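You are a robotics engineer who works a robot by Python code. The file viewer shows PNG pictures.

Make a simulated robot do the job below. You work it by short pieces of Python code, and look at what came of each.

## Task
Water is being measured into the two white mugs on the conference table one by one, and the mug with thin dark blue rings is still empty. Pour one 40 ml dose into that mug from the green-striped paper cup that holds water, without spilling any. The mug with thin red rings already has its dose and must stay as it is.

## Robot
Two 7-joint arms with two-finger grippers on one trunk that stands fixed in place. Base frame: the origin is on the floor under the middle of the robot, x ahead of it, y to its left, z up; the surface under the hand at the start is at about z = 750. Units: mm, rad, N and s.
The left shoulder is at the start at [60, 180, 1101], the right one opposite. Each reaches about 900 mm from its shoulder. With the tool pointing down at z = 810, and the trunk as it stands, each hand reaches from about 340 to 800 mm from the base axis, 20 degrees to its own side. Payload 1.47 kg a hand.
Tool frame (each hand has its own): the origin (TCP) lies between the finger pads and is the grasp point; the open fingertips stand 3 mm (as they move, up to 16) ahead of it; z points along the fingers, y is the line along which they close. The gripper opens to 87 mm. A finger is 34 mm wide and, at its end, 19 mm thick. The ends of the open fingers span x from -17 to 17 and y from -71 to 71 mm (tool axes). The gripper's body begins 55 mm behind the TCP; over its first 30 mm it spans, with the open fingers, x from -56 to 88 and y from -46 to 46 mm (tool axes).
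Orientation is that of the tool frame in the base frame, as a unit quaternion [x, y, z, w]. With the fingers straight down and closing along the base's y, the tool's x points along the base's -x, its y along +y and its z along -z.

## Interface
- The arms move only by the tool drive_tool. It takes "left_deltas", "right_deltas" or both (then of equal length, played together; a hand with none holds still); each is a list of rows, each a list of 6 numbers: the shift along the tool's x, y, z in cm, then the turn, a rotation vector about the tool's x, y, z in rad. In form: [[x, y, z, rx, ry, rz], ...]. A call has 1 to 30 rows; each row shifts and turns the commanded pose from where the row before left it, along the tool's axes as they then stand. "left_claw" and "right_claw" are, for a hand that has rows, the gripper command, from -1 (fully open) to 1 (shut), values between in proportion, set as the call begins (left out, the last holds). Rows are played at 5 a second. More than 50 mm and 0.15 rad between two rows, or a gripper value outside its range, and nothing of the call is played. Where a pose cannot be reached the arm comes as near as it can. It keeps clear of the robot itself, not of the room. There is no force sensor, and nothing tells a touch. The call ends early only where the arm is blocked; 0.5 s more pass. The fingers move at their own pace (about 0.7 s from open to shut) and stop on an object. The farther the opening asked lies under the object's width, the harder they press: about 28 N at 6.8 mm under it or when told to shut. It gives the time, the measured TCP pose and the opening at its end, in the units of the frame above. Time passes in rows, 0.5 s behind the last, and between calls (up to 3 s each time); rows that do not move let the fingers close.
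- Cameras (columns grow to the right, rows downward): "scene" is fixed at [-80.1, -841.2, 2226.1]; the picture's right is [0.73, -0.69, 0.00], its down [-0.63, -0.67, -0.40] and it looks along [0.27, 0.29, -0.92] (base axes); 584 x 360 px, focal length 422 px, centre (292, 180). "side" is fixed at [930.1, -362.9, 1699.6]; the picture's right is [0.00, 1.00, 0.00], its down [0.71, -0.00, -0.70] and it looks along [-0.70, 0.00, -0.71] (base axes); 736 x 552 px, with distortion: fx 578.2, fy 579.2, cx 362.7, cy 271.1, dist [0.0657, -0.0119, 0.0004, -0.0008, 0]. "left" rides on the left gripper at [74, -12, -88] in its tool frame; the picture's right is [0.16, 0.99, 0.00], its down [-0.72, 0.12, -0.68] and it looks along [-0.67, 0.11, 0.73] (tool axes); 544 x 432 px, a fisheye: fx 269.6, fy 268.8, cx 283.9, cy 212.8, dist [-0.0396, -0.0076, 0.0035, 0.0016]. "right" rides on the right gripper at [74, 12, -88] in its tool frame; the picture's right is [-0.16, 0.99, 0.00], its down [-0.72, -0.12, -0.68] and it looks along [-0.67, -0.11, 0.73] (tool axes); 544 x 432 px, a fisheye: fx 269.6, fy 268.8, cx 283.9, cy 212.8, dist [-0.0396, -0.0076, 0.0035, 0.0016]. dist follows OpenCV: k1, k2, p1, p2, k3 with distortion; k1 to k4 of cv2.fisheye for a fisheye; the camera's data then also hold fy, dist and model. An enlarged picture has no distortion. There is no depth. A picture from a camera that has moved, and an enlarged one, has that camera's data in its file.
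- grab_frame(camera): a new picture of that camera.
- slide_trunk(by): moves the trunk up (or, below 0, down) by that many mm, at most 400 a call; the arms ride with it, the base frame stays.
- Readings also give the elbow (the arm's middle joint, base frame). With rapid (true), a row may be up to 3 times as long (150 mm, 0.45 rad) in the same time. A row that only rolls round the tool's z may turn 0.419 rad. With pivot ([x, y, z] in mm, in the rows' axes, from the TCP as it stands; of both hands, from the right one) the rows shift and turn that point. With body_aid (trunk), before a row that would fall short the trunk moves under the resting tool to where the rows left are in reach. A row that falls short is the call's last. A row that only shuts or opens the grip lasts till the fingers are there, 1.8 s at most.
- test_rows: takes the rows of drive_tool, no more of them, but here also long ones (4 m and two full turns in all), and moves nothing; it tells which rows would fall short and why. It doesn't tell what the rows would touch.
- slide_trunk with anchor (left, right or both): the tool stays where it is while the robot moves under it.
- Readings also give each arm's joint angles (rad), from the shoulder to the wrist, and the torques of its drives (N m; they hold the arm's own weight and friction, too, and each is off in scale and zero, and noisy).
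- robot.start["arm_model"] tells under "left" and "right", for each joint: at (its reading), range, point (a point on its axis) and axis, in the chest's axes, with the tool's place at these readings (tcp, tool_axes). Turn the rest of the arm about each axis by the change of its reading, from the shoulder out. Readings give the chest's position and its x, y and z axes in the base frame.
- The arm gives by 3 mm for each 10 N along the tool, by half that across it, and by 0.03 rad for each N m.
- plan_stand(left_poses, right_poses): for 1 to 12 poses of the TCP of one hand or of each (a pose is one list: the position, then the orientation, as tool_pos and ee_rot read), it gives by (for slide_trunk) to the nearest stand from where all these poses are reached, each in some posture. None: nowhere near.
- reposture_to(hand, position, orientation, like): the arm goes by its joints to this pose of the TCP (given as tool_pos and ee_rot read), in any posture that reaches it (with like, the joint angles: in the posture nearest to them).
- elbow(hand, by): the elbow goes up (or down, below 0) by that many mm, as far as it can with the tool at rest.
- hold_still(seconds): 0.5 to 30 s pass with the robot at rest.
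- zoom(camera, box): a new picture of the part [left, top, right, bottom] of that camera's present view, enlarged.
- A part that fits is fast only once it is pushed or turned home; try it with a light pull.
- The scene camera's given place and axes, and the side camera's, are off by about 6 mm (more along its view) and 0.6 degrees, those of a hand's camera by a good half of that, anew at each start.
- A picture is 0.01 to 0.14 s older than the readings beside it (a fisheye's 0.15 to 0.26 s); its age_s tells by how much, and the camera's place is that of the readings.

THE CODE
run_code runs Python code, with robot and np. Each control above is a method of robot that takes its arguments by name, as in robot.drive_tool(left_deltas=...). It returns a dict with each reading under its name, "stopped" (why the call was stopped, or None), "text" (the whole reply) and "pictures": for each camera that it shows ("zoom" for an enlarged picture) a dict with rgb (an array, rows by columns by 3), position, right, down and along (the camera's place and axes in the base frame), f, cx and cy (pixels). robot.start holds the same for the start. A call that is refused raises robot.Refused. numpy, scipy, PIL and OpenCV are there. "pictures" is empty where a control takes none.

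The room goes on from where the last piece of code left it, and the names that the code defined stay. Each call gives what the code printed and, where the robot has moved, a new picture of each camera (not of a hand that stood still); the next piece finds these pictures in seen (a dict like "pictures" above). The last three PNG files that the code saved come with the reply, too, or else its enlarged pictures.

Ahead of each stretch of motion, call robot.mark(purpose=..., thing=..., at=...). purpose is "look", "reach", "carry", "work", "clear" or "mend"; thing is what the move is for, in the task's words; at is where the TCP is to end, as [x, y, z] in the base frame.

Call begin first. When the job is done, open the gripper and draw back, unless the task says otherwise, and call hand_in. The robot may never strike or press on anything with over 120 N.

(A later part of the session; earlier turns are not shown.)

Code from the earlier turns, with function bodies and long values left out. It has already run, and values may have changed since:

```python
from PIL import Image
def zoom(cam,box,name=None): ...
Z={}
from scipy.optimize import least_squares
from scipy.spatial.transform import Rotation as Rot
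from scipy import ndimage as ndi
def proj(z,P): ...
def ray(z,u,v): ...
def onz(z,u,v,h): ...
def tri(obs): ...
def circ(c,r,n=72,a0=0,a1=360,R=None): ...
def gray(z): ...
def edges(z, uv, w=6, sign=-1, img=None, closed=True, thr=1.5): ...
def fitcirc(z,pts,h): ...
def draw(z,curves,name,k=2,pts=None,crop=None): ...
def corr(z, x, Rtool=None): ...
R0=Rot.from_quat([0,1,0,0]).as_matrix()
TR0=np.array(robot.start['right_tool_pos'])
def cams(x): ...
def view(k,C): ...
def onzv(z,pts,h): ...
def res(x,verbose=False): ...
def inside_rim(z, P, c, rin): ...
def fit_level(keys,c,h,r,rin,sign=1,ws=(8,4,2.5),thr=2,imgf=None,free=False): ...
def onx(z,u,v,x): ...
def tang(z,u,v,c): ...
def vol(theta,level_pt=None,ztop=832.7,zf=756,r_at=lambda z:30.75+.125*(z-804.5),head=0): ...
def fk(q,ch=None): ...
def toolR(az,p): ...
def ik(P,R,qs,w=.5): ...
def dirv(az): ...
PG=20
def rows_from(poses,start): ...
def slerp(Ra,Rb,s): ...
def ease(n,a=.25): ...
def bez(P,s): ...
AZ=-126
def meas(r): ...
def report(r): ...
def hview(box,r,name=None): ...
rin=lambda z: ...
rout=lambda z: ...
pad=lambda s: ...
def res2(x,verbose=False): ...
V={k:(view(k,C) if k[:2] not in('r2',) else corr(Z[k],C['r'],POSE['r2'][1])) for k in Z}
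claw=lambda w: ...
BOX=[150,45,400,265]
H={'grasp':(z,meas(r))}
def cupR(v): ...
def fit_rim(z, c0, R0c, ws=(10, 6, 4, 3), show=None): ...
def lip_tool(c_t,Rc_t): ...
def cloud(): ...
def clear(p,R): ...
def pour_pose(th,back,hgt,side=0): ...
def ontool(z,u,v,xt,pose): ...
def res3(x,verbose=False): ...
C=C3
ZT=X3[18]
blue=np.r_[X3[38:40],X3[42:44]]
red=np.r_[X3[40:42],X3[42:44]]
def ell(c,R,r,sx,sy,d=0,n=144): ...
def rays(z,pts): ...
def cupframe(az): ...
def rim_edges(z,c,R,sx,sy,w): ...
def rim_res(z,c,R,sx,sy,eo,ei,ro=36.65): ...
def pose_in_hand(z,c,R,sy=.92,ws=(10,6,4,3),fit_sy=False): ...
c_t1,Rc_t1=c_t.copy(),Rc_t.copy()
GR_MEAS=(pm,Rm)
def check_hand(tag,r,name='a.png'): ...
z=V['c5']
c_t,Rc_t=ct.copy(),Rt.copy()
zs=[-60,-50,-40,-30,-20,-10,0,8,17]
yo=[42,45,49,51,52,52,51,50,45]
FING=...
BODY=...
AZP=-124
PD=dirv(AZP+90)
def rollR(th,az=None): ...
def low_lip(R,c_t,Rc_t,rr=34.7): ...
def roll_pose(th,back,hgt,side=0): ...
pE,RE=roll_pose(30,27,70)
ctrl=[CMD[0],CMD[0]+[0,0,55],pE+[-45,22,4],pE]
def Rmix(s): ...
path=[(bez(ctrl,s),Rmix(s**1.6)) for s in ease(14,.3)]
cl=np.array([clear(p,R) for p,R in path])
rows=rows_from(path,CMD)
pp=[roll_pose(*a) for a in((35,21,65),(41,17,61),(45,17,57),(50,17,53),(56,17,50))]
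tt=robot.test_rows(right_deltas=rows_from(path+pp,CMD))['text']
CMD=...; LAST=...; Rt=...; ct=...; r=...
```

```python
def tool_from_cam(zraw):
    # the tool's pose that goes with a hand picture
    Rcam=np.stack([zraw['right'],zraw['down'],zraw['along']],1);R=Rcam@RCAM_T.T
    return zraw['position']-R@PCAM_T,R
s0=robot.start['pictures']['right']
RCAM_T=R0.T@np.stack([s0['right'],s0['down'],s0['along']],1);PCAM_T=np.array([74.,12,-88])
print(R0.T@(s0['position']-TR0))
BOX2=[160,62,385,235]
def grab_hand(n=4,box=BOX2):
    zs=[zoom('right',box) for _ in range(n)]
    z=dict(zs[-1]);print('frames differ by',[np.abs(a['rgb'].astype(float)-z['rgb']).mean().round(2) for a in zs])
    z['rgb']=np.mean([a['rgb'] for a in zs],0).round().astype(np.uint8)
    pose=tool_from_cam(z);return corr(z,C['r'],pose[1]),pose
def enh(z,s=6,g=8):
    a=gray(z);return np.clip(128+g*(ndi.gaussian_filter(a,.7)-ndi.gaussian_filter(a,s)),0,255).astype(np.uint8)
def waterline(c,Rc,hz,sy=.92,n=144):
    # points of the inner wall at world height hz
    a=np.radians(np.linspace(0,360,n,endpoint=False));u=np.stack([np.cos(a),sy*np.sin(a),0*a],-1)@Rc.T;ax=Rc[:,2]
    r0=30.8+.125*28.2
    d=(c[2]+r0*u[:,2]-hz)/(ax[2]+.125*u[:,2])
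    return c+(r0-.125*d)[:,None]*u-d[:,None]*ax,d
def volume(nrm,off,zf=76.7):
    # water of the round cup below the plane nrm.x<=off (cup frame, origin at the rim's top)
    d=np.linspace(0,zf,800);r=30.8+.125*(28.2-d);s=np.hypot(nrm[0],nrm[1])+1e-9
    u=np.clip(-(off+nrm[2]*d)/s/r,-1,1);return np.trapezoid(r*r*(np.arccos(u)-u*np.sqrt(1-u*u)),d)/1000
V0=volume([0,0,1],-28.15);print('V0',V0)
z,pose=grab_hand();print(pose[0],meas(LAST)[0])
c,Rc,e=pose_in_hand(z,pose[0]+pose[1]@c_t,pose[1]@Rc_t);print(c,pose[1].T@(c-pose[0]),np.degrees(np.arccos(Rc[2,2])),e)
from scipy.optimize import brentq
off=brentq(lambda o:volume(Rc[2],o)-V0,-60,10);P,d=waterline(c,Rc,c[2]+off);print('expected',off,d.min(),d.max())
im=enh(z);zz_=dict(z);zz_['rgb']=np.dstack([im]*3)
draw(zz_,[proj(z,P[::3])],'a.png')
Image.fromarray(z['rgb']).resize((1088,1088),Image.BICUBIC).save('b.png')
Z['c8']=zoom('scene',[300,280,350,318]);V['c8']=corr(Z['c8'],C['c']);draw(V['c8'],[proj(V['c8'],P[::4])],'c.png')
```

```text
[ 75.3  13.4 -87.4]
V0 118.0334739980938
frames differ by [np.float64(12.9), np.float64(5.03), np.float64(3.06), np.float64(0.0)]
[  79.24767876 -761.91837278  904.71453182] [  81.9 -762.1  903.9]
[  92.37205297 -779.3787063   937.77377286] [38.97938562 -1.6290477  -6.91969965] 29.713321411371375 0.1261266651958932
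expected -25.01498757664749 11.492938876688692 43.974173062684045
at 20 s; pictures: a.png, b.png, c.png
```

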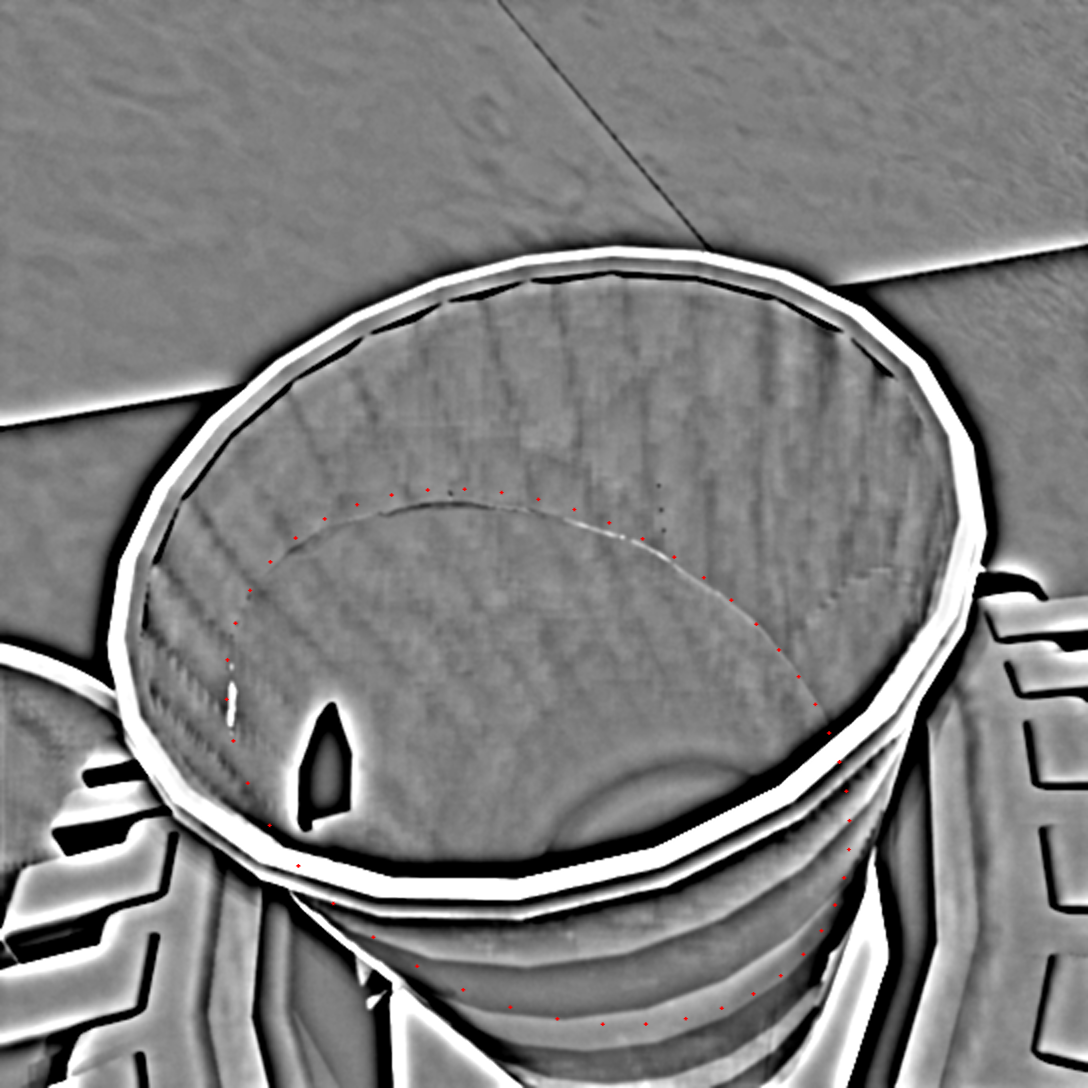

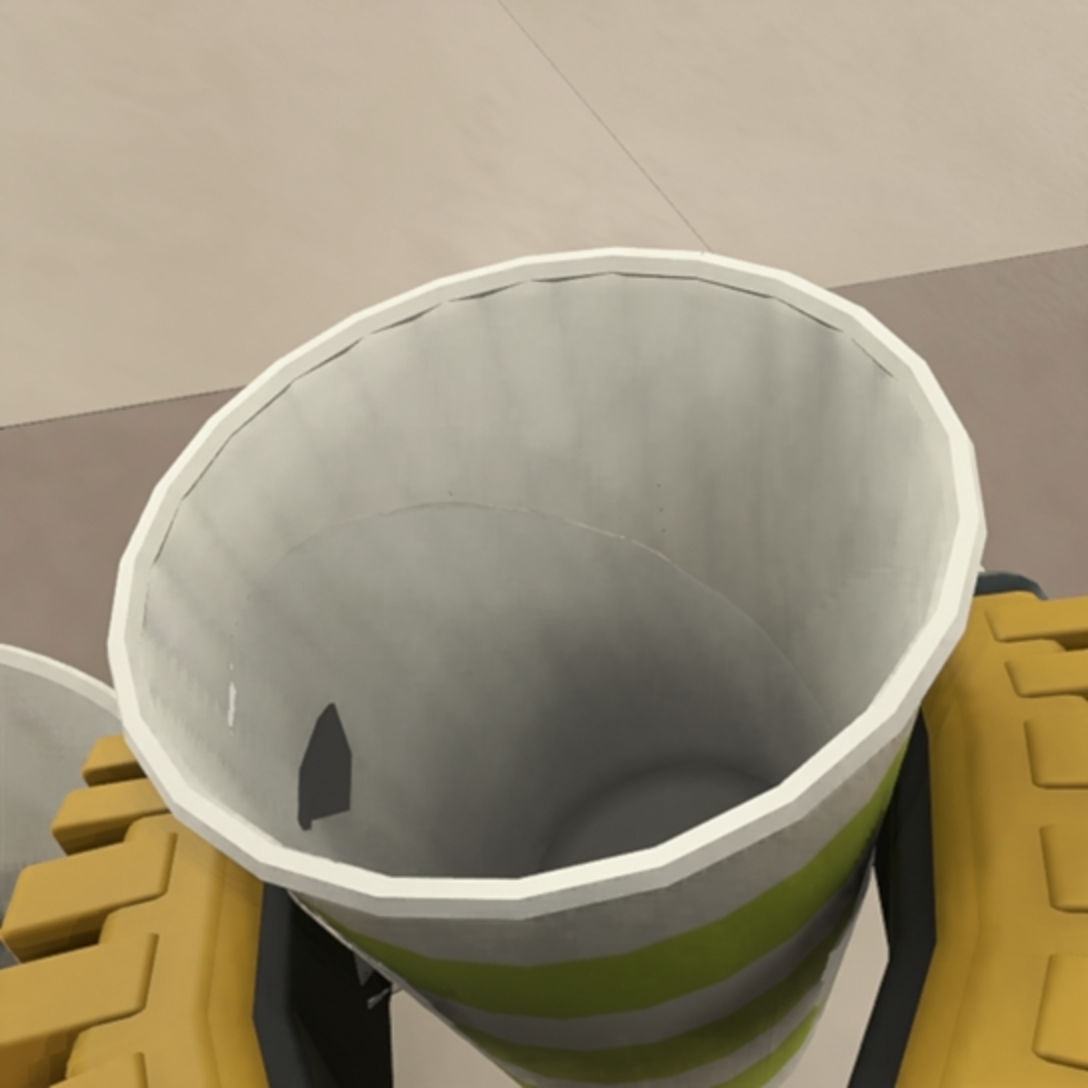

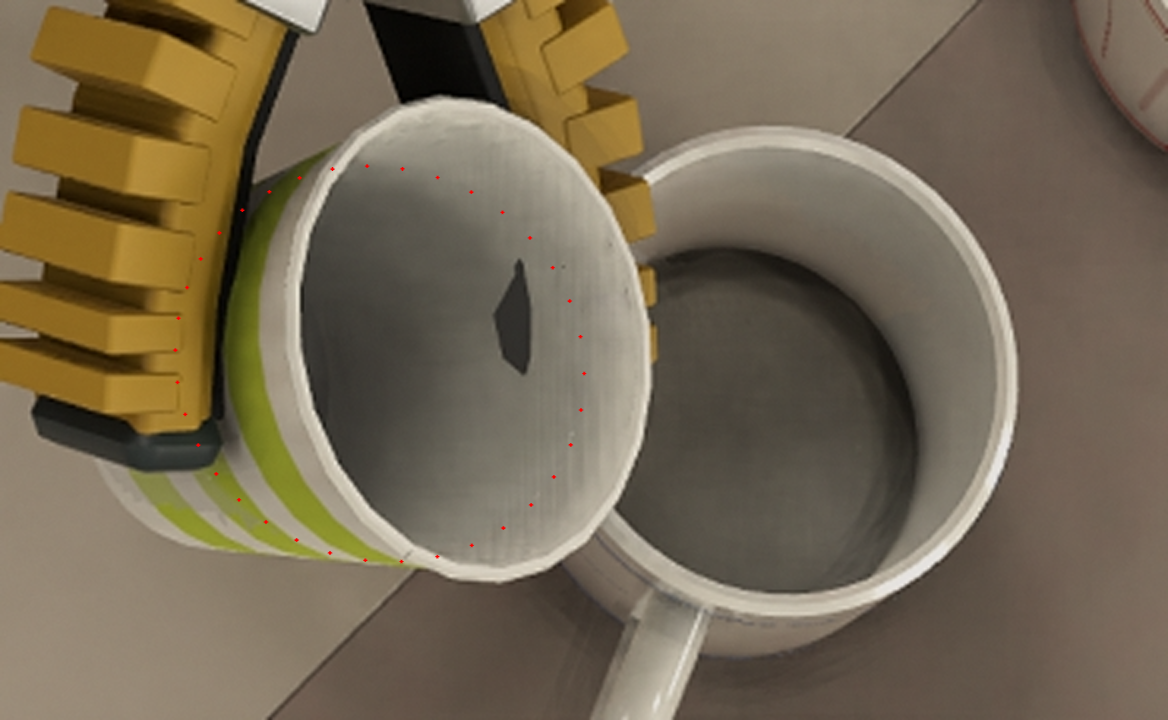

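```python
def wall_hit(z,pts,c,Rc,sy=.92,r0=30.8+.125*28.2):
    o=Rc.T@(z['position']-c)/[1,sy,1];D=rays(z,np.asarray(pts,float))@Rc/[1,sy,1]
    k=.125;A=D[:,0]**2+D[:,1]**2-(k*D[:,2])**2;rr=r0+k*o[2]
    B=2*(o[0]*D[:,0]+o[1]*D[:,1]-rr*k*D[:,2]);Cc=o[0]**2+o[1]**2-rr**2
    t=(-B+np.sqrt(np.maximum(B*B-4*A*Cc,0)))/(2*A);return o+t[:,None]*D
def plane_fit(Q,n0):
    def f(x): 
        n=np.array([x[0],x[1],1.]);n/=np.linalg.norm(n);return Q@n-x[2]
    s=least_squares(f,[n0[0]/n0[2],n0[1]/n0[2],-25],loss='soft_l1',f_scale=.2);n=np.array([s.x[0],s.x[1],1.]);n/=np.linalg.norm(n)
    return n,s.x[2],np.std(s.fun)
pts30=np.array([(232,720),(232,690),(232,665),(290,553),(330,528),(390,510),(440,503),(480,504),(530,510),(580,524),(622,538),(660,553),(700,579),(740,611),(775,650),(800,685),(822,715)])/2
z30,c30,R30=z,c.copy(),Rc.copy()
for r0 in(34.325,34.7):
    Q=wall_hit(z,pts30,c,Rc,r0=r0);n,off,e=plane_fit(Q,Rc[2])
    print('r0',r0,'free',n.round(3),'tilt',np.degrees(np.arccos(n[2])).round(2),'off',round(off,2),'rms',round(e,2),'V',volume(n,off).round(1))
    print('  gravity',Rc[2].round(3),'offs',(Q@Rc[2]).round(1),'V',volume(Rc[2],np.median(Q@Rc[2])).round(1))
    print('  squashed offs',((Q*[1,.92,1])@Rc[2]).round(1))
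l,tl=low_lip(np.eye(3),c,Rc);print('lip',l,tl,'vs mug',(l[:2]-blue[:2])@PD[:2],(l[:2]-blue[:2])@dirv(AZP)[:2])
# the same from the scene camera
zc=V['c8'];eo,ei=rim_edges(zc,c,Rc,1,.92,5);s=least_squares(lambda x:rim_res(zc,c+[x[0],x[1],0],Rc,1,.92,eo,ei),[0,0],loss='soft_l1',f_scale=.2);print('scene shift',s.x)
```

```text
r0 34.325 free [-0.055 -0.445  0.894] tilt 26.63 off -25.86 rms 0.27 V 117.2
  gravity [-0.089 -0.487  0.869] offs [-26.7 -27.1 -26.9 -26.8 -26.9 -27.1 -27.  -26.9 -26.6 -26.5 -26.  -25.2
 -25.  -24.6 -24.7 -24.8 -23.7] V 112.5
  squashed offs [-25.5 -25.8 -25.6 -25.7 -25.9 -26.3 -26.4 -26.5 -26.4 -26.5 -26.2 -25.6
 -25.5 -25.4 -25.6 -25.8 -24.8]
r0 34.7 free [-0.068 -0.445  0.893] tilt 26.78 off -26.49 rms 0.28 V 115.1
  gravity [-0.089 -0.487  0.869] offs [-27.5 -27.7 -27.5 -27.2 -27.3 -27.4 -27.3 -27.2 -26.9 -26.8 -26.3 -25.5
 -25.3 -25.  -25.1 -25.3 -24.3] V 111.5
  squashed offs [-26.2 -26.4 -26.2 -26.1 -26.3 -26.7 -26.7 -26.8 -26.7 -26.8 -26.5 -25.9
 -25.9 -25.7 -26.  -26.2 -25.3]
lip [ 113.23986564 -801.12141271  920.5726359 ] 29.713321411371375 vs mug -29.451337076303332 4.670061423998179
scene shift [ 1.46377811 -0.24600707]
at 20 s; pictures: none, as the robot has not moved
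```

```python
def pp(th):
    return roll_pose(th,np.interp(th,[30,34,38,41],[27,21.5,18,17]),np.interp(th,[30,35,41,45,50,56],[70,65.5,61,57,53,50]))
ths=[31,33.2,36,39,42,44.8,47.3,49.4,51,52,52.3]
path=[pp(t) for t in ths];print([clear(*a)[2] for a in path])
robot.mark(purpose='work',thing='pour 40 ml into the mug with thin dark blue rings',at=path[-1][0].round(1).tolist())
r=robot.drive_tool(right_deltas=rows_from(path,CMD));CMD=path[-1];report(r);LAST=r
Z['s9']=zoom('side',[95,225,205,330],'b.png');V['s9']=corr(Z['s9'],C['s'])
Z['c9']=zoom('scene',[300,280,360,325],'c.png');V['c9']=corr(Z['c9'],C['c'])
zz9=zoom('right',[60,50,390,300],'a.png')
```

```text
[np.float64(11.7), np.float64(10.2), np.float64(8.9), np.float64(8.2), np.float64(8.2), np.float64(9.0), np.float64(9.7), np.float64(10.4), np.float64(11.1), np.float64(11.4), np.float64(11.5)]
rows 11 max mm 2.5 max rad 0.052
t 22.0 stopped None grip 56.1 chest [29.6, -0.4, 1101.5]
pos [  88.  -766.3  905.1] err [-0.1  1.   0.1] rot err deg (tool) [ 0.07 -0.24  0.18]
q [0.942, 0.782, -0.41, 1.689, -1.71, 1.121, -1.299] tau [-1.43, -28.11, -3.43, -4.66, -0.43, 1.4, -0.04] elbow [213.8, -481.7, 1240.9]
at 24 s; pictures: scene, right, side, b.png, c.png, a.png
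```

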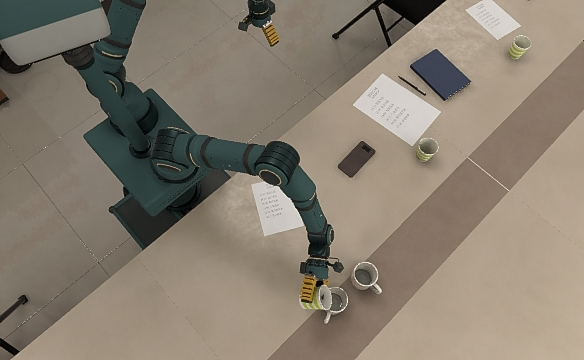

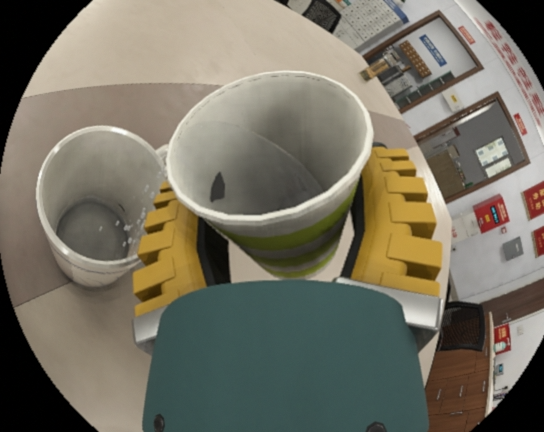

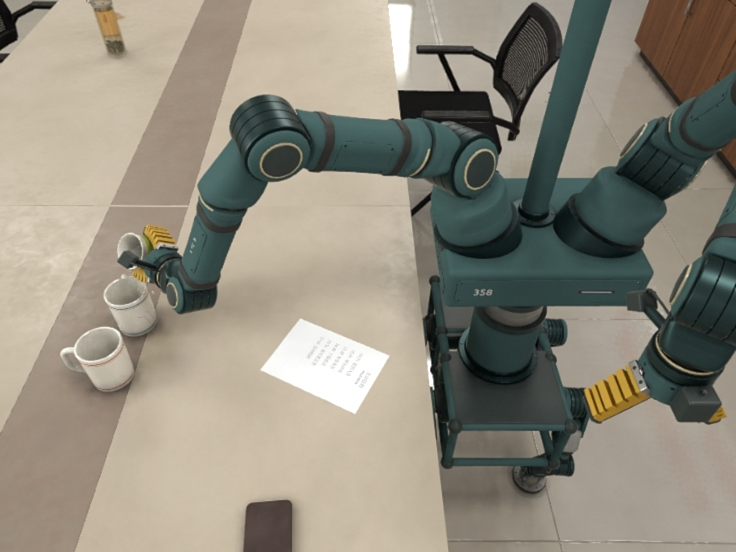

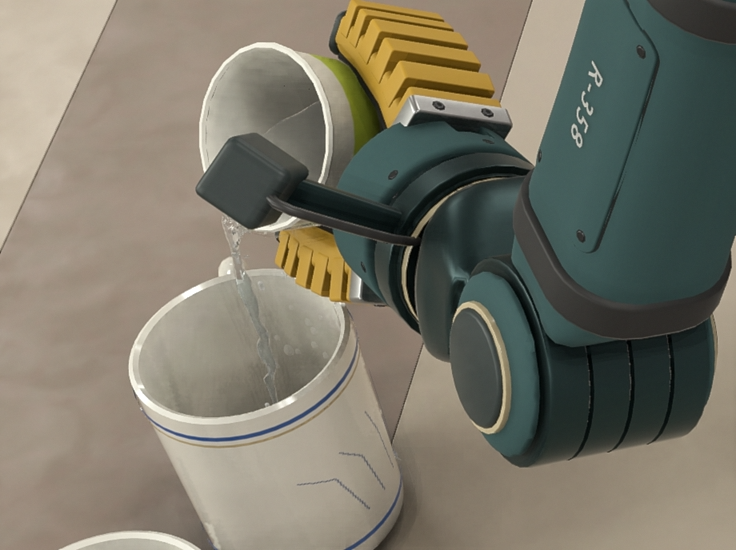

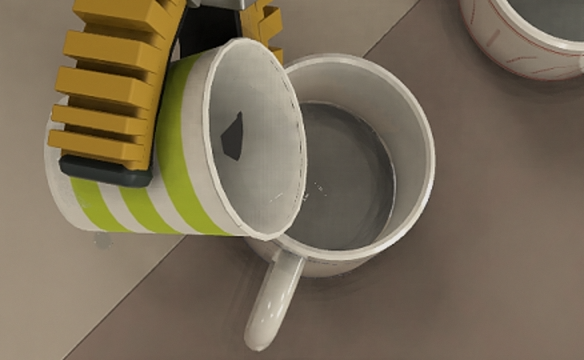

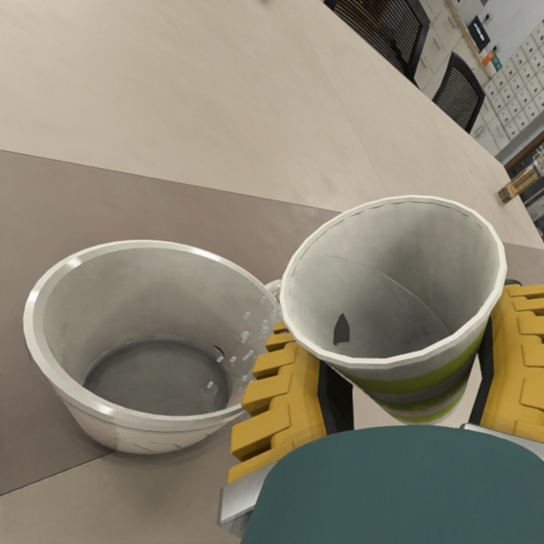

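```python
z,pose=grab_hand(1)
Z['s10']=zoom('side',[95,225,205,330]);V['s10']=corr(Z['s10'],C['s'])
Z['c10']=zoom('scene',[296,278,364,328]);V['c10']=corr(Z['c10'],C['c'])
c,Rc,e=pose_in_hand(z,pose[0]+pose[1]@c_t,pose[1]@Rc_t);print(c,pose[1].T@(c-pose[0]),'tilt',np.degrees(np.arccos(Rc[2,2])),Rc[2],e)
z52,c52,R52=z,c.copy(),Rc.copy()
cur=[]
for dv in(30,40):
    n=Rc[2]*[1,.92,1];k=np.linalg.norm(n);off=brentq(lambda o:volume(n/k,o)-(117.2-dv),-60,10)*k
    P,d=waterline(c,Rc,c[2]+off);cur.append(proj(z,P[::3]));print(dv,off,d.min())
zz_=dict(z);zz_['rgb']=np.dstack([enh(z)]*3);draw(zz_,cur,'a.png')
Image.fromarray(Z['s10']['rgb']).save('b.png');Image.fromarray(Z['c10']['rgb']).resize((1168,720),Image.BICUBIC).save('c.png')
```

```text
frames differ by [np.float64(0.0)]
[ 110.16633227 -790.85655714  928.65473091] [39.04627762 -1.60758579 -7.0732783 ] tilt 51.72257645890504 [-0.06635265 -0.78210799  0.61946976] 0.12453472919003153
30 -25.71034328930481 1.715284467232766
40 -27.99526372214965 6.03340712762396
at 28 s; pictures: a.png, b.png, c.png
```

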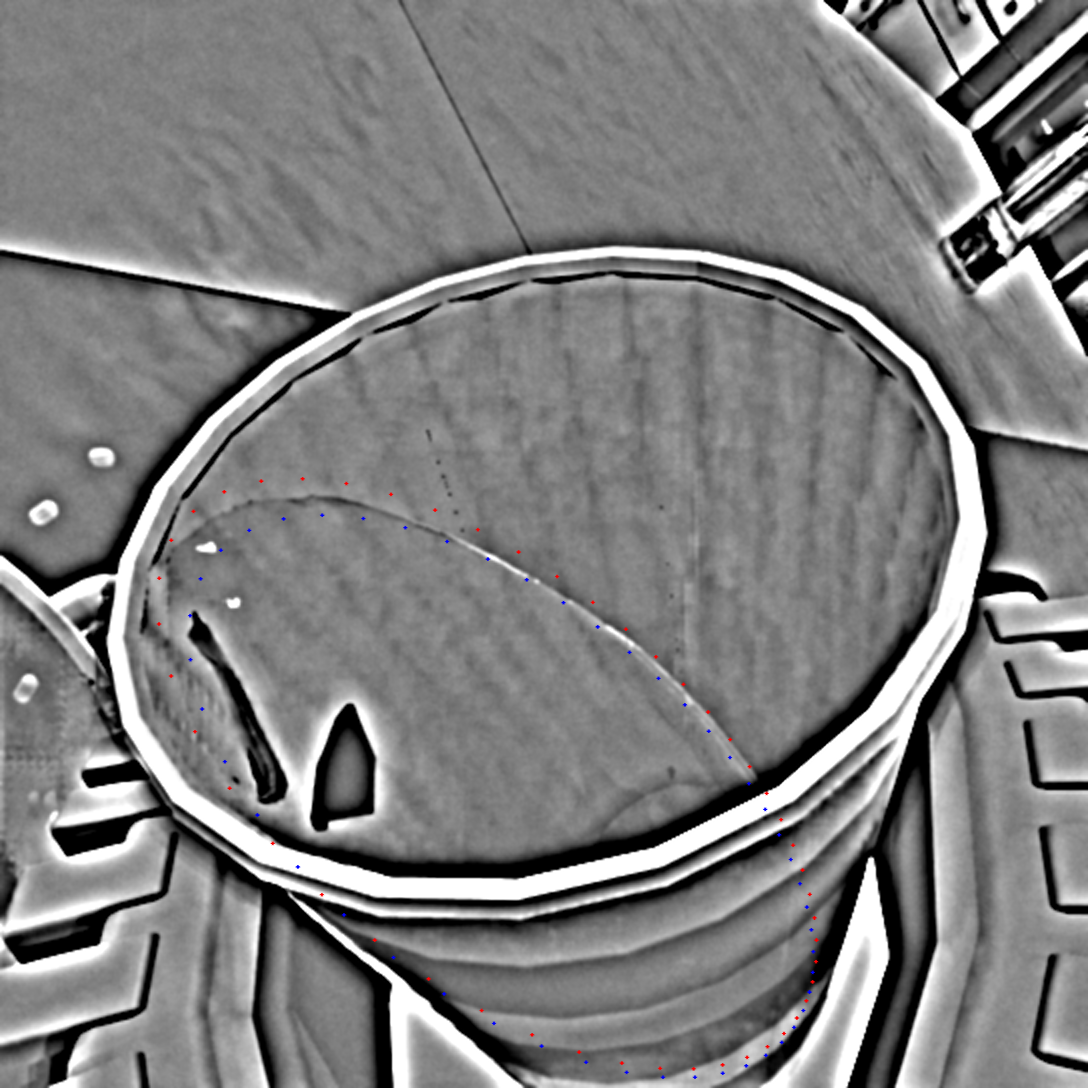

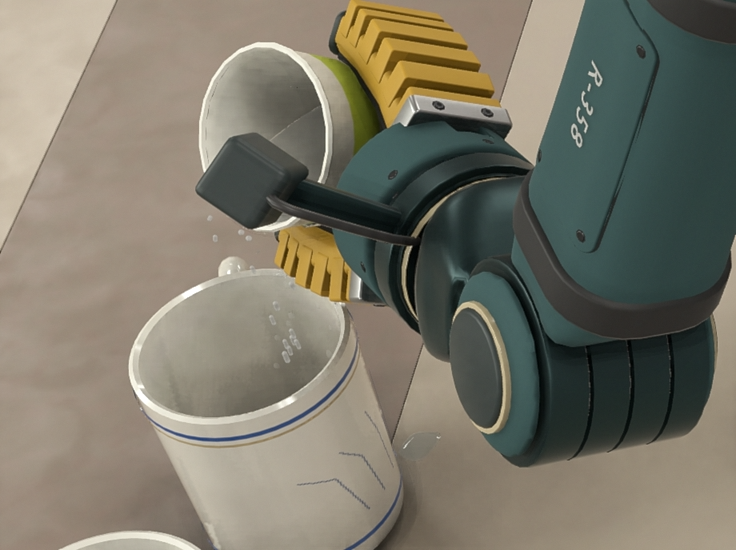

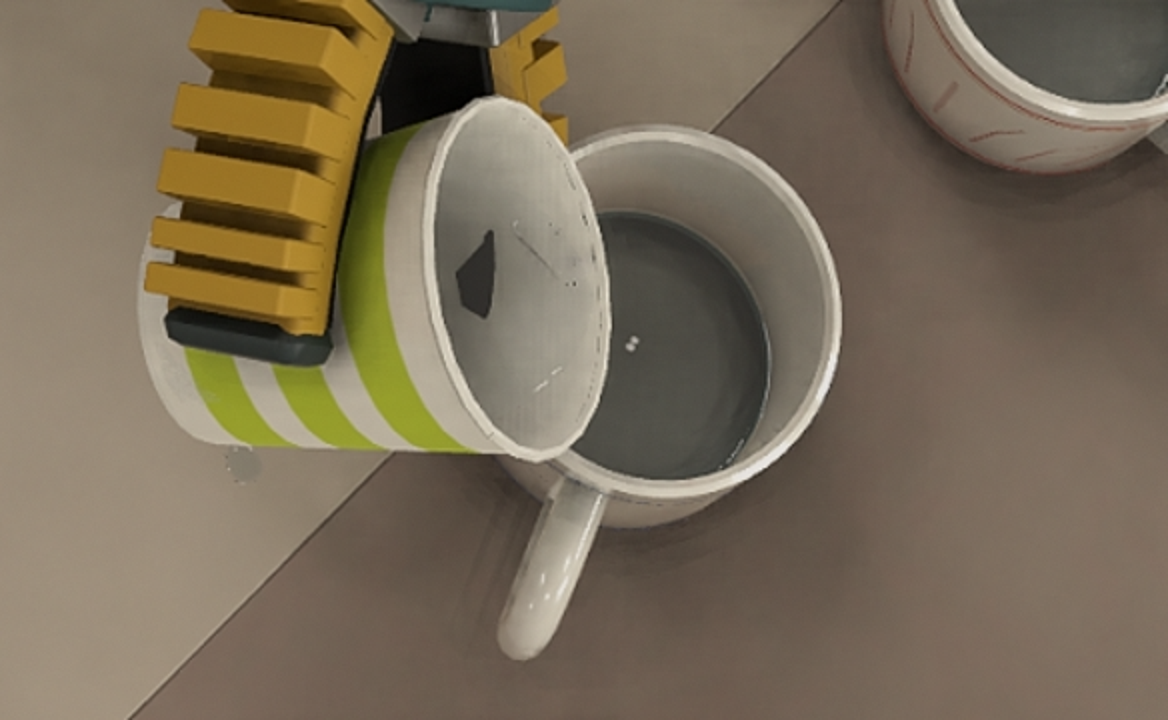

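```python
path=[pp(t) for t in (48.5,46)]
robot.mark(purpose='work',thing='pour 40 ml into the mug with thin dark blue rings',at=path[-1][0].round(1).tolist())
r=robot.drive_tool(right_deltas=rows_from(path,CMD));CMD=path[-1];report(r);LAST=r
```

```text
rows 2 max mm 1.2 max rad 0.066
t 28.5 stopped None grip 56.1 chest [29.6, -0.4, 1101.5]
pos [  89.5 -765.   904.4] err [1.1 1.8 0.8] rot err deg (tool) [-0.11 -0.13 -0.21]
q [0.944, 0.766, -0.405, 1.709, -1.737, 1.094, -1.187] tau [-1.64, -27.78, -3.32, -5.13, -0.42, 1.48, -0.08] elbow [211.8, -480.8, 1248.5]
at 29 s; pictures: scene, right, side
```

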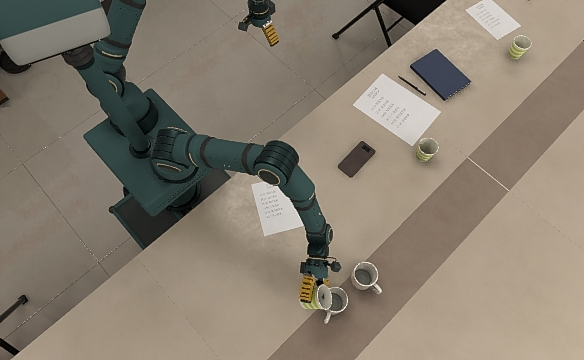

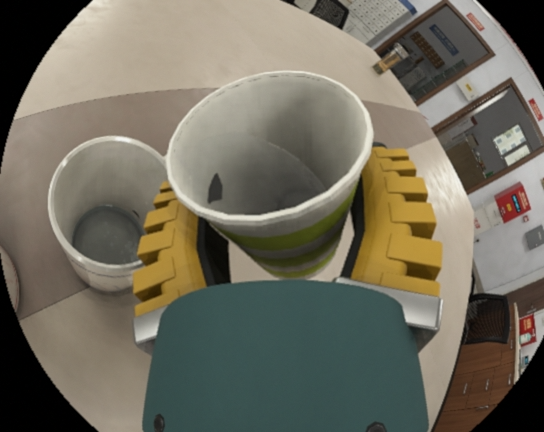

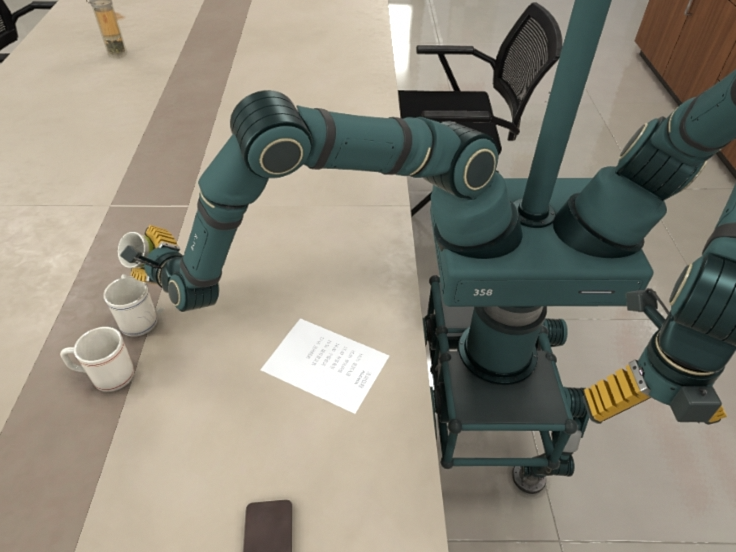

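```python
z,pose=grab_hand(2)
c,Rc,e=pose_in_hand(z,pose[0]+pose[1]@c_t,pose[1]@Rc_t);print(c,pose[1].T@(c-pose[0]),'tilt',np.degrees(np.arccos(Rc[2,2])),Rc[2],e)
z46,c46,R46=z,c.copy(),Rc.copy()
zz_=dict(z);zz_['rgb']=np.dstack([enh(z)]*3);draw(zz_,[],'a.png')
pts52=np.array([(200,525),(240,508),(280,499),(320,497),(360,503),(400,516),(440,533),(480,553),(520,575),(560,596),(600,621),(640,655),(680,692),(715,733),(750,774)])/2
def cupvol(z,pts,c,Rc):
    Q=wall_hit(z,pts,c,Rc);n,off,e=plane_fit(Q,Rc[2]);ng=Rc[2]*[1,.92,1];k=np.linalg.norm(ng)
    print('free tilt',np.degrees(np.arccos(n[2])).round(1),n.round(3),'rms',round(e,2),'V',volume(n,off).round(1),'| gravity tilt',np.degrees(np.arccos(ng[2]/k)).round(1),'V',volume(ng/k,np.mean(Q@ng)/k).round(1),(Q@ng).round(1))
cupvol(z30,pts30,c30,R30);cupvol(z52,pts52,c52,R52)
Z['c11']=zoom('scene',[306,283,366,326]);V['c11']=corr(Z['c11'],C['c'])
Z['c11r']=zoom('scene',[338,257,398,297]);V['c11r']=corr(Z['c11r'],C['c'])
V['c_blue']=view('c_blue',C);V['c_red']=view('c_red',C)
def muglevel(k,m,h,rr=33.95,a0=None):
    zc=V[k];cam=zc['position']-m[:3];ang=np.arctan2(cam[1],cam[0]);a=np.radians(np.linspace(0,360,180,endpoint=False))
    sel=np.cos(a-ang)<-.45
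    for w in(5,3):
        e,ok=edges(zc,proj(zc,circ([m[0],m[1],h],rr,180)),w=w,sign=1,thr=2);ok&=sel
        s=least_squares(lambda x:np.hypot(*(onzv(zc,e[ok],x[0])[:,:2]-m[:2]).T)-rr,[h],loss='soft_l1',f_scale=.1);h=s.x[0]
    print(k,'level',round(h-ZT,2),'rms',np.std(s.fun).round(2),ok.sum());return draw(zc,[e[ok]],None,k=2)
ims=[muglevel('c_blue',blue,752),muglevel('c11',blue,762),muglevel('c_red',red,765),muglevel('c11r',red,765)]
Image.fromarray(np.hstack([ims[1][:,200:900],ims[3][:,200:900]])).save('b.png')
Z['s11']=zoom('side',[95,250,205,355],'c.png');V['s11']=corr(Z['s11'],C['s'])
```

```text
frames differ by [np.float64(7.8), np.float64(0.0)]
[ 107.89297025 -788.49133246  929.82547543] [39.03455629 -1.60023936 -7.03181813] tilt 46.05611737340393 [-0.06929618 -0.71663091  0.69395349] 0.12341230290960008
free tilt 26.6 [-0.055 -0.445  0.894] rms 0.27 V 117.2 | gravity tilt 27.8 V 114.9 [-25.5 -25.8 -25.6 -25.7 -25.9 -26.3 -26.4 -26.5 -26.4 -26.5 -26.2 -25.6
 -25.5 -25.4 -25.6 -25.8 -24.8]
free tilt 49.0 [-0.004 -0.755  0.656] rms 0.23 V 87.5 | gravity tilt 49.4 V 81.0 [-26.4 -26.8 -26.8 -26.8 -26.9 -27.2 -27.5 -27.8 -27.9 -27.5 -27.1 -27.2
 -27.1 -27.3 -26.5]
c_blue level 3.77 rms 0.08 64
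c11 level 11.82 rms 0.22 57
c_red level 17.48 rms 0.09 63
c11r level 17.51 rms 0.09 63
at 29 s; pictures: a.png, b.png, c.png
```

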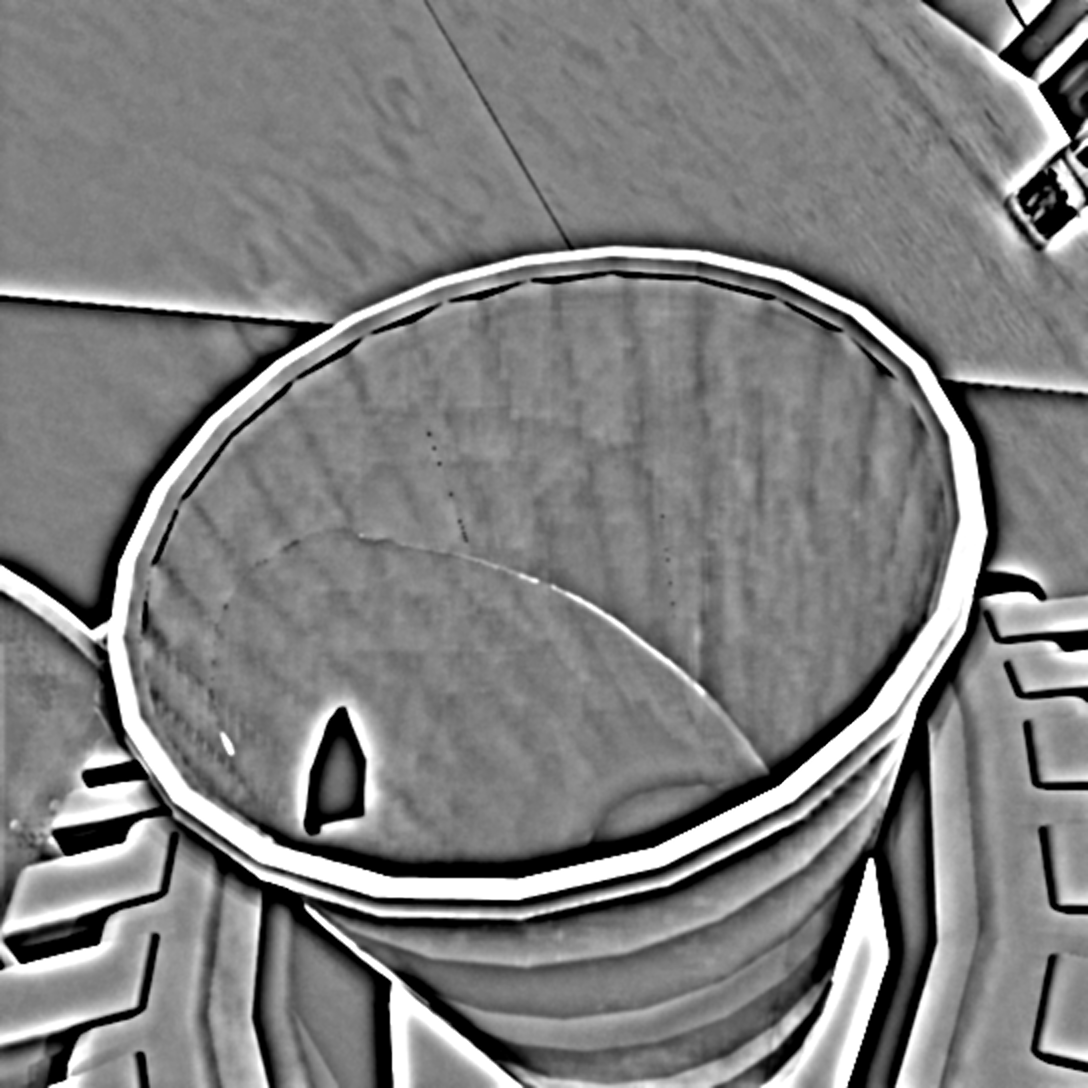

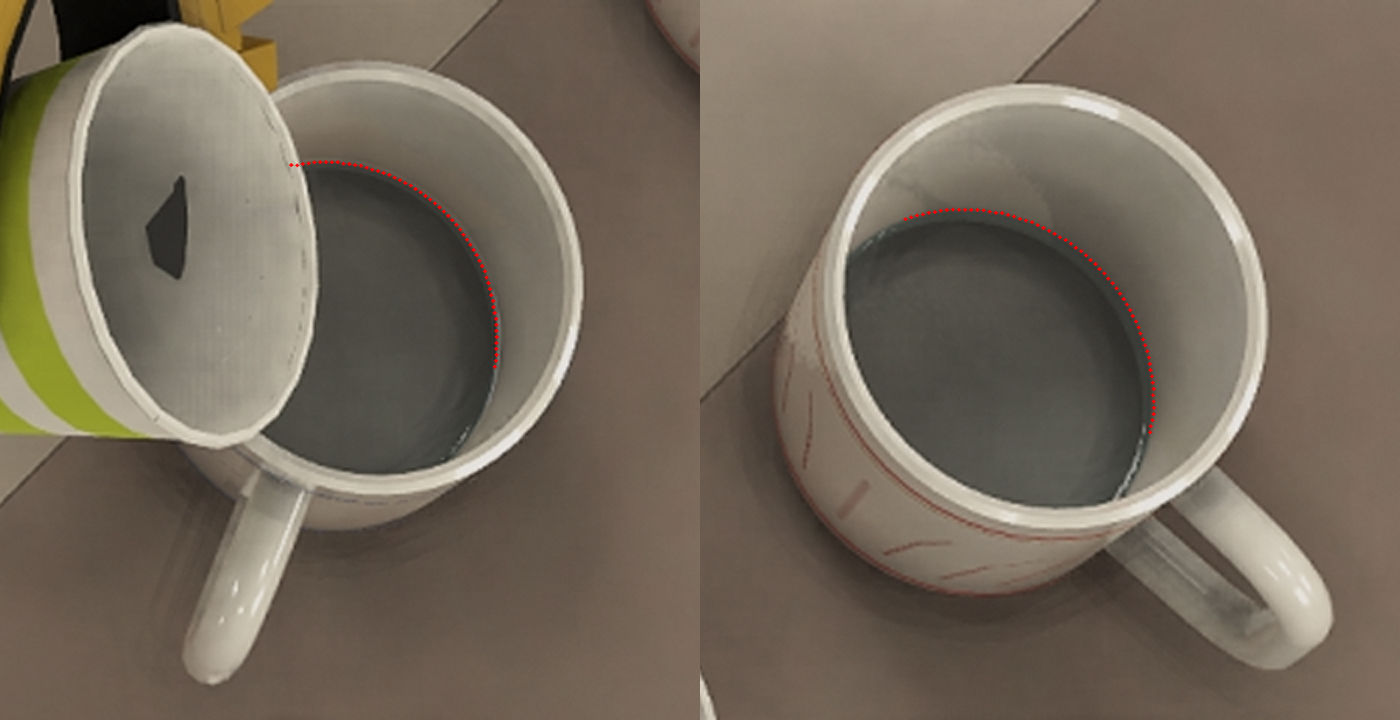

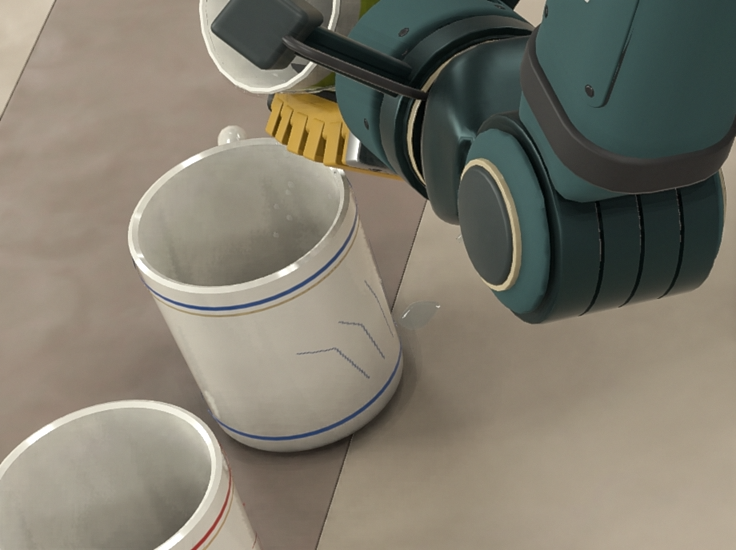

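```python
zm,posem=grab_hand(3,[40,125,180,305]);V['r12']=zm;print(zm['position'],zm['f'])
Image.fromarray(zm['rgb']).resize((1088,1088),Image.BICUBIC).save('a.png')
pts46=np.array([(228,745),(260,562),(290,546),(360,536),(400,544),(440,553),(480,563),(530,578),(570,593),(610,617),(650,647),(690,681),(730,724),(765,770)])/2
cupvol(z46,pts46,c46,R46)
z,pose=grab_hand(4)
c,Rc,e=pose_in_hand(z,pose[0]+pose[1]@c_t,pose[1]@Rc_t)
zz_=dict(z);zz_['rgb']=np.dstack([enh(z,g=12)]*3);draw(zz_,[],'b.png');z46b,c46b,R46b=z,c.copy(),Rc.copy()
```

```text
frames differ by [np.float64(21.19), np.float64(13.7), np.float64(0.0)]
[ 171.42194008 -755.11879828  979.08451278] 494.7
free tilt 43.4 [-0.044 -0.685  0.727] rms 0.38 V 85.6 | gravity tilt 43.7 V 83.0 [-28.6 -28.7 -28.8 -29.2 -29.9 -30.2 -30.2 -29.8 -29.2 -29.1 -29.2 -29.1
 -29.2 -29.1]
frames differ by [np.float64(5.67), np.float64(5.19), np.float64(5.27), np.float64(0.0)]
at 29 s; pictures: a.png, b.png
```

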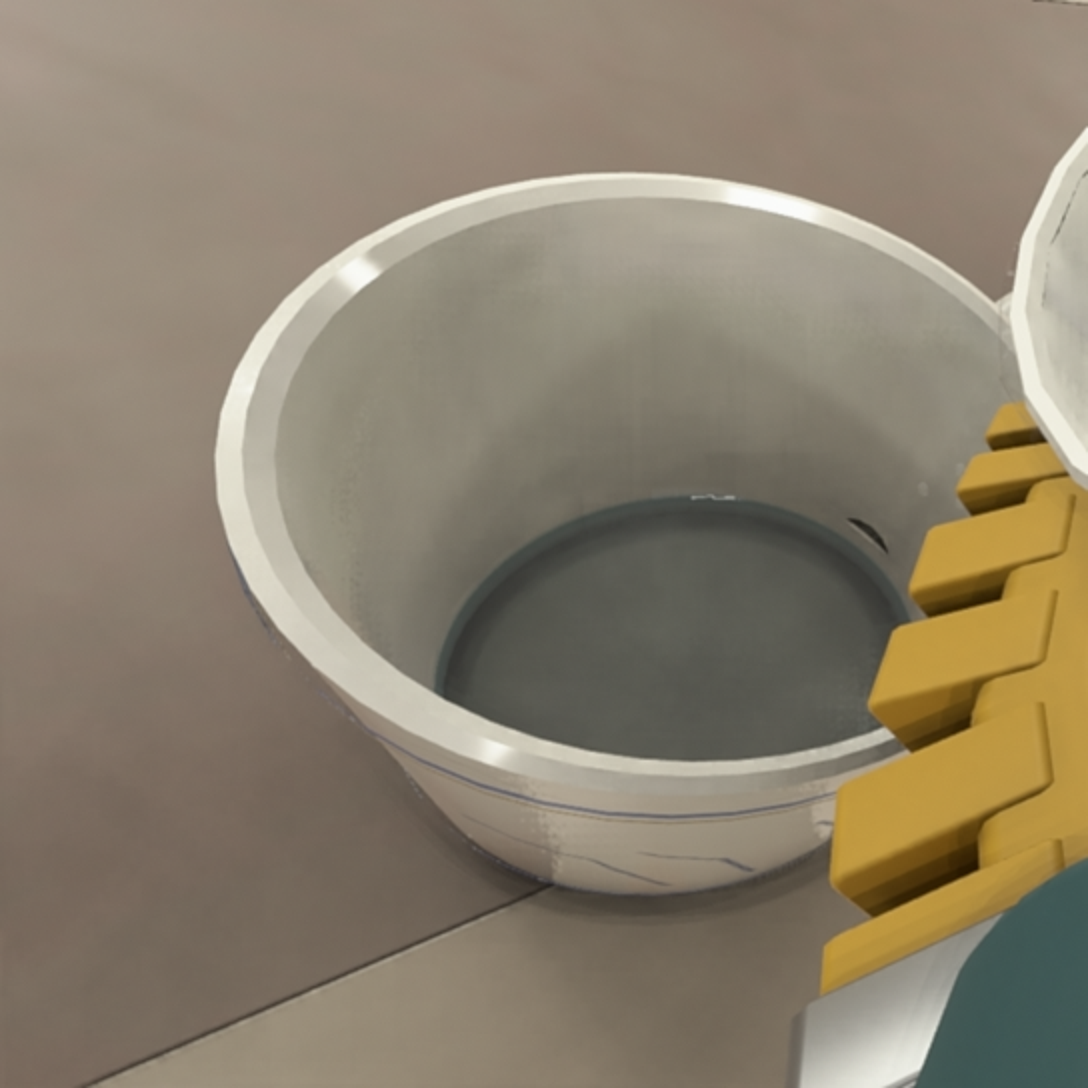

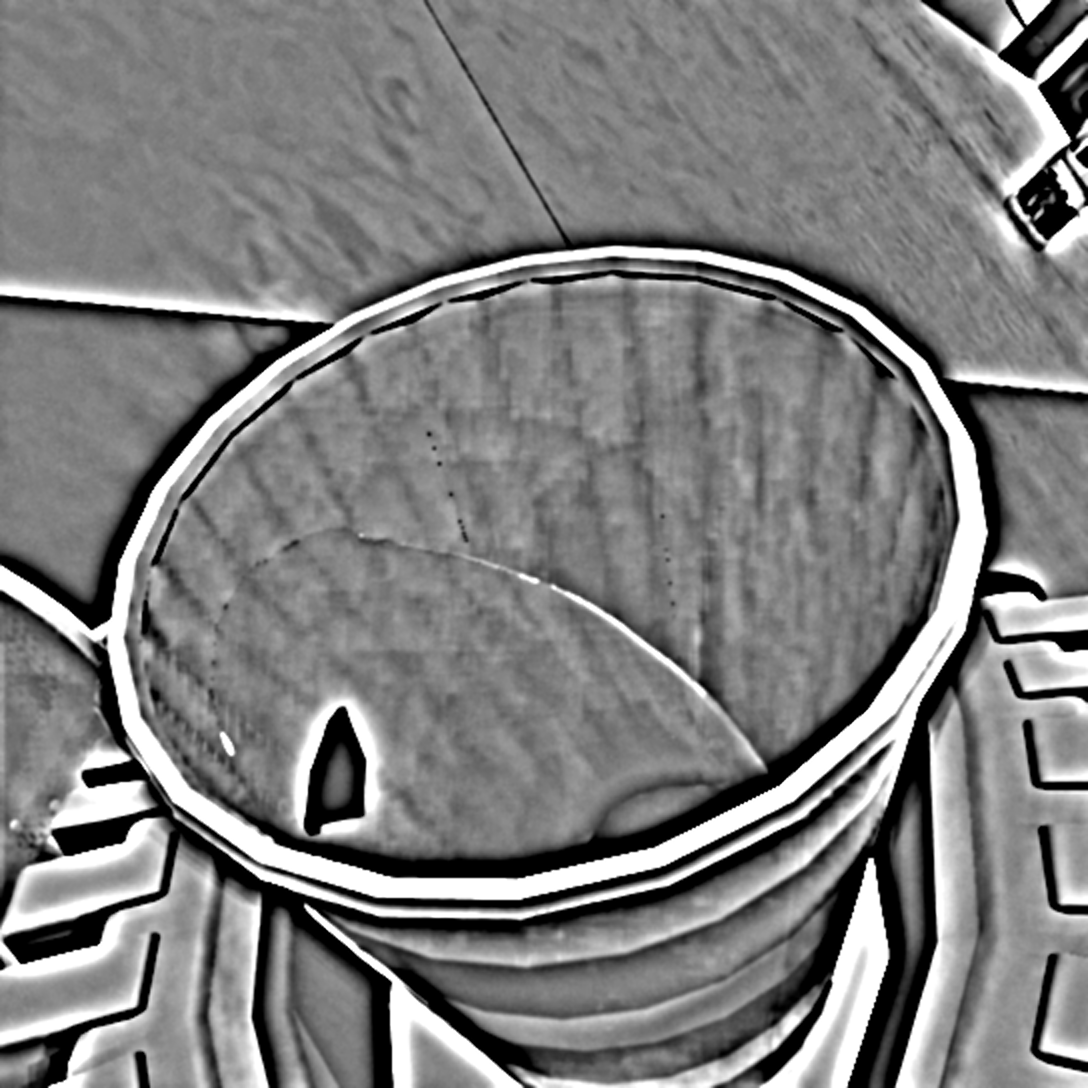

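```python
def mugfit(zm,m,h0,name=None,r0=33.9):
    cc=m[:3].copy();a=np.radians(np.linspace(0,360,180,endpoint=False))
    g=zm['rgb'].astype(float);bad=ndi.binary_dilation((g[...,0]-g[...,2])>60,iterations=9)
    def good(e): 
        i=np.clip(e.round().astype(int),0,543);return ~bad[i[:,1],i[:,0]]
    for w in(14,8,4,3):
        cam=zm['position']-cc;ca=np.cos(a-np.arctan2(cam[1],cam[0]))
        eo,oko=edges(zm,proj(zm,circ(cc,40.05,180)),w=w,sign=-1,thr=4);oko&=(ca<.1)&good(eo)&(eo[:,0]<480)
        ei,oki=edges(zm,proj(zm,circ(cc,36.4,180)),w=w,sign=1,thr=4);oki&=(ca>.55)&good(ei)
        s=least_squares(lambda x:np.r_[np.hypot(*(onzv(zm,eo[oko],x[2])[:,:2]-x[:2]).T)-40.05,(np.hypot(*(onzv(zm,ei[oki],x[2]+.3)[:,:2]-x[:2]).T)-36.4)*.5],cc,loss='soft_l1',f_scale=.15);cc=s.x
    print('rim',cc.round(2),np.std(s.fun).round(2))
    h,rr=cc[2]-(m[2]-h0),r0
    for w in(10,5,3):
        P=circ([cc[0],cc[1],h],rr,180);e,ok=edges(zm,proj(zm,P),w=w,sign=1,thr=2);ok&=inside_rim(zm,P,cc,35)&good(e)
        f=lambda x:np.hypot(*(onzv(zm,e[ok],x[0])[:,:2]-cc[:2]).T)-x[1]
        s=least_squares(f,[h,rr],loss='soft_l1',f_scale=.15);h,rr=s.x
    print('water depth under rim',round(cc[2]-h,2),'level',round(m[2]-ZT-(cc[2]-h),2),'r',round(rr,2),np.std(s.fun).round(2),ok.sum())
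    for r_ in(33,33.5,34,34.5):
        s=least_squares(lambda x:f([x[0],r_]),[h],loss='soft_l1',f_scale=.15);print('  r',r_,'level',round(m[2]-ZT-(cc[2]-s.x[0]),2),np.std(s.fun).round(3))
    if name: draw(zm,[eo[oko],ei[oki],e[ok]],name)
    return cc,e[ok]
ccm,ew=mugfit(zm,blue,761,'a.png')
for rr in(33,33.5,34,34.5):
    print('r',rr);muglevel('c11',blue,762,rr);muglevel('c11r',red,765,rr);muglevel('c_blue',blue,752,rr)
```

```text
rim [ 138.43 -812.98  847.79] 0.03
water depth under rim 84.38 level 16.19 r 33.4 0.17 75
  r 33 level 17.22 0.214
  r 33.5 level 15.93 0.17
  r 34 level 14.66 0.206
  r 34.5 level 13.42 0.29
r 33
c11 level 17.64 rms 0.12 57
c11r level 21.53 rms 0.18 62
c_blue level 9.75 rms 0.17 64
r 33.5
c11 level 14.57 rms 0.17 56
c11r level 19.38 rms 0.11 63
c_blue level 6.56 rms 0.09 64
r 34
c11 level 11.49 rms 0.23 57
c11r level 17.3 rms 0.09 63
c_blue level 3.45 rms 0.08 64
r 34.5
c11 level 8.56 rms 0.3 56
c11r level 15.19 rms 0.13 63
c_blue level 0.12 rms 0.12 64
at 29 s; pictures: a.png
```

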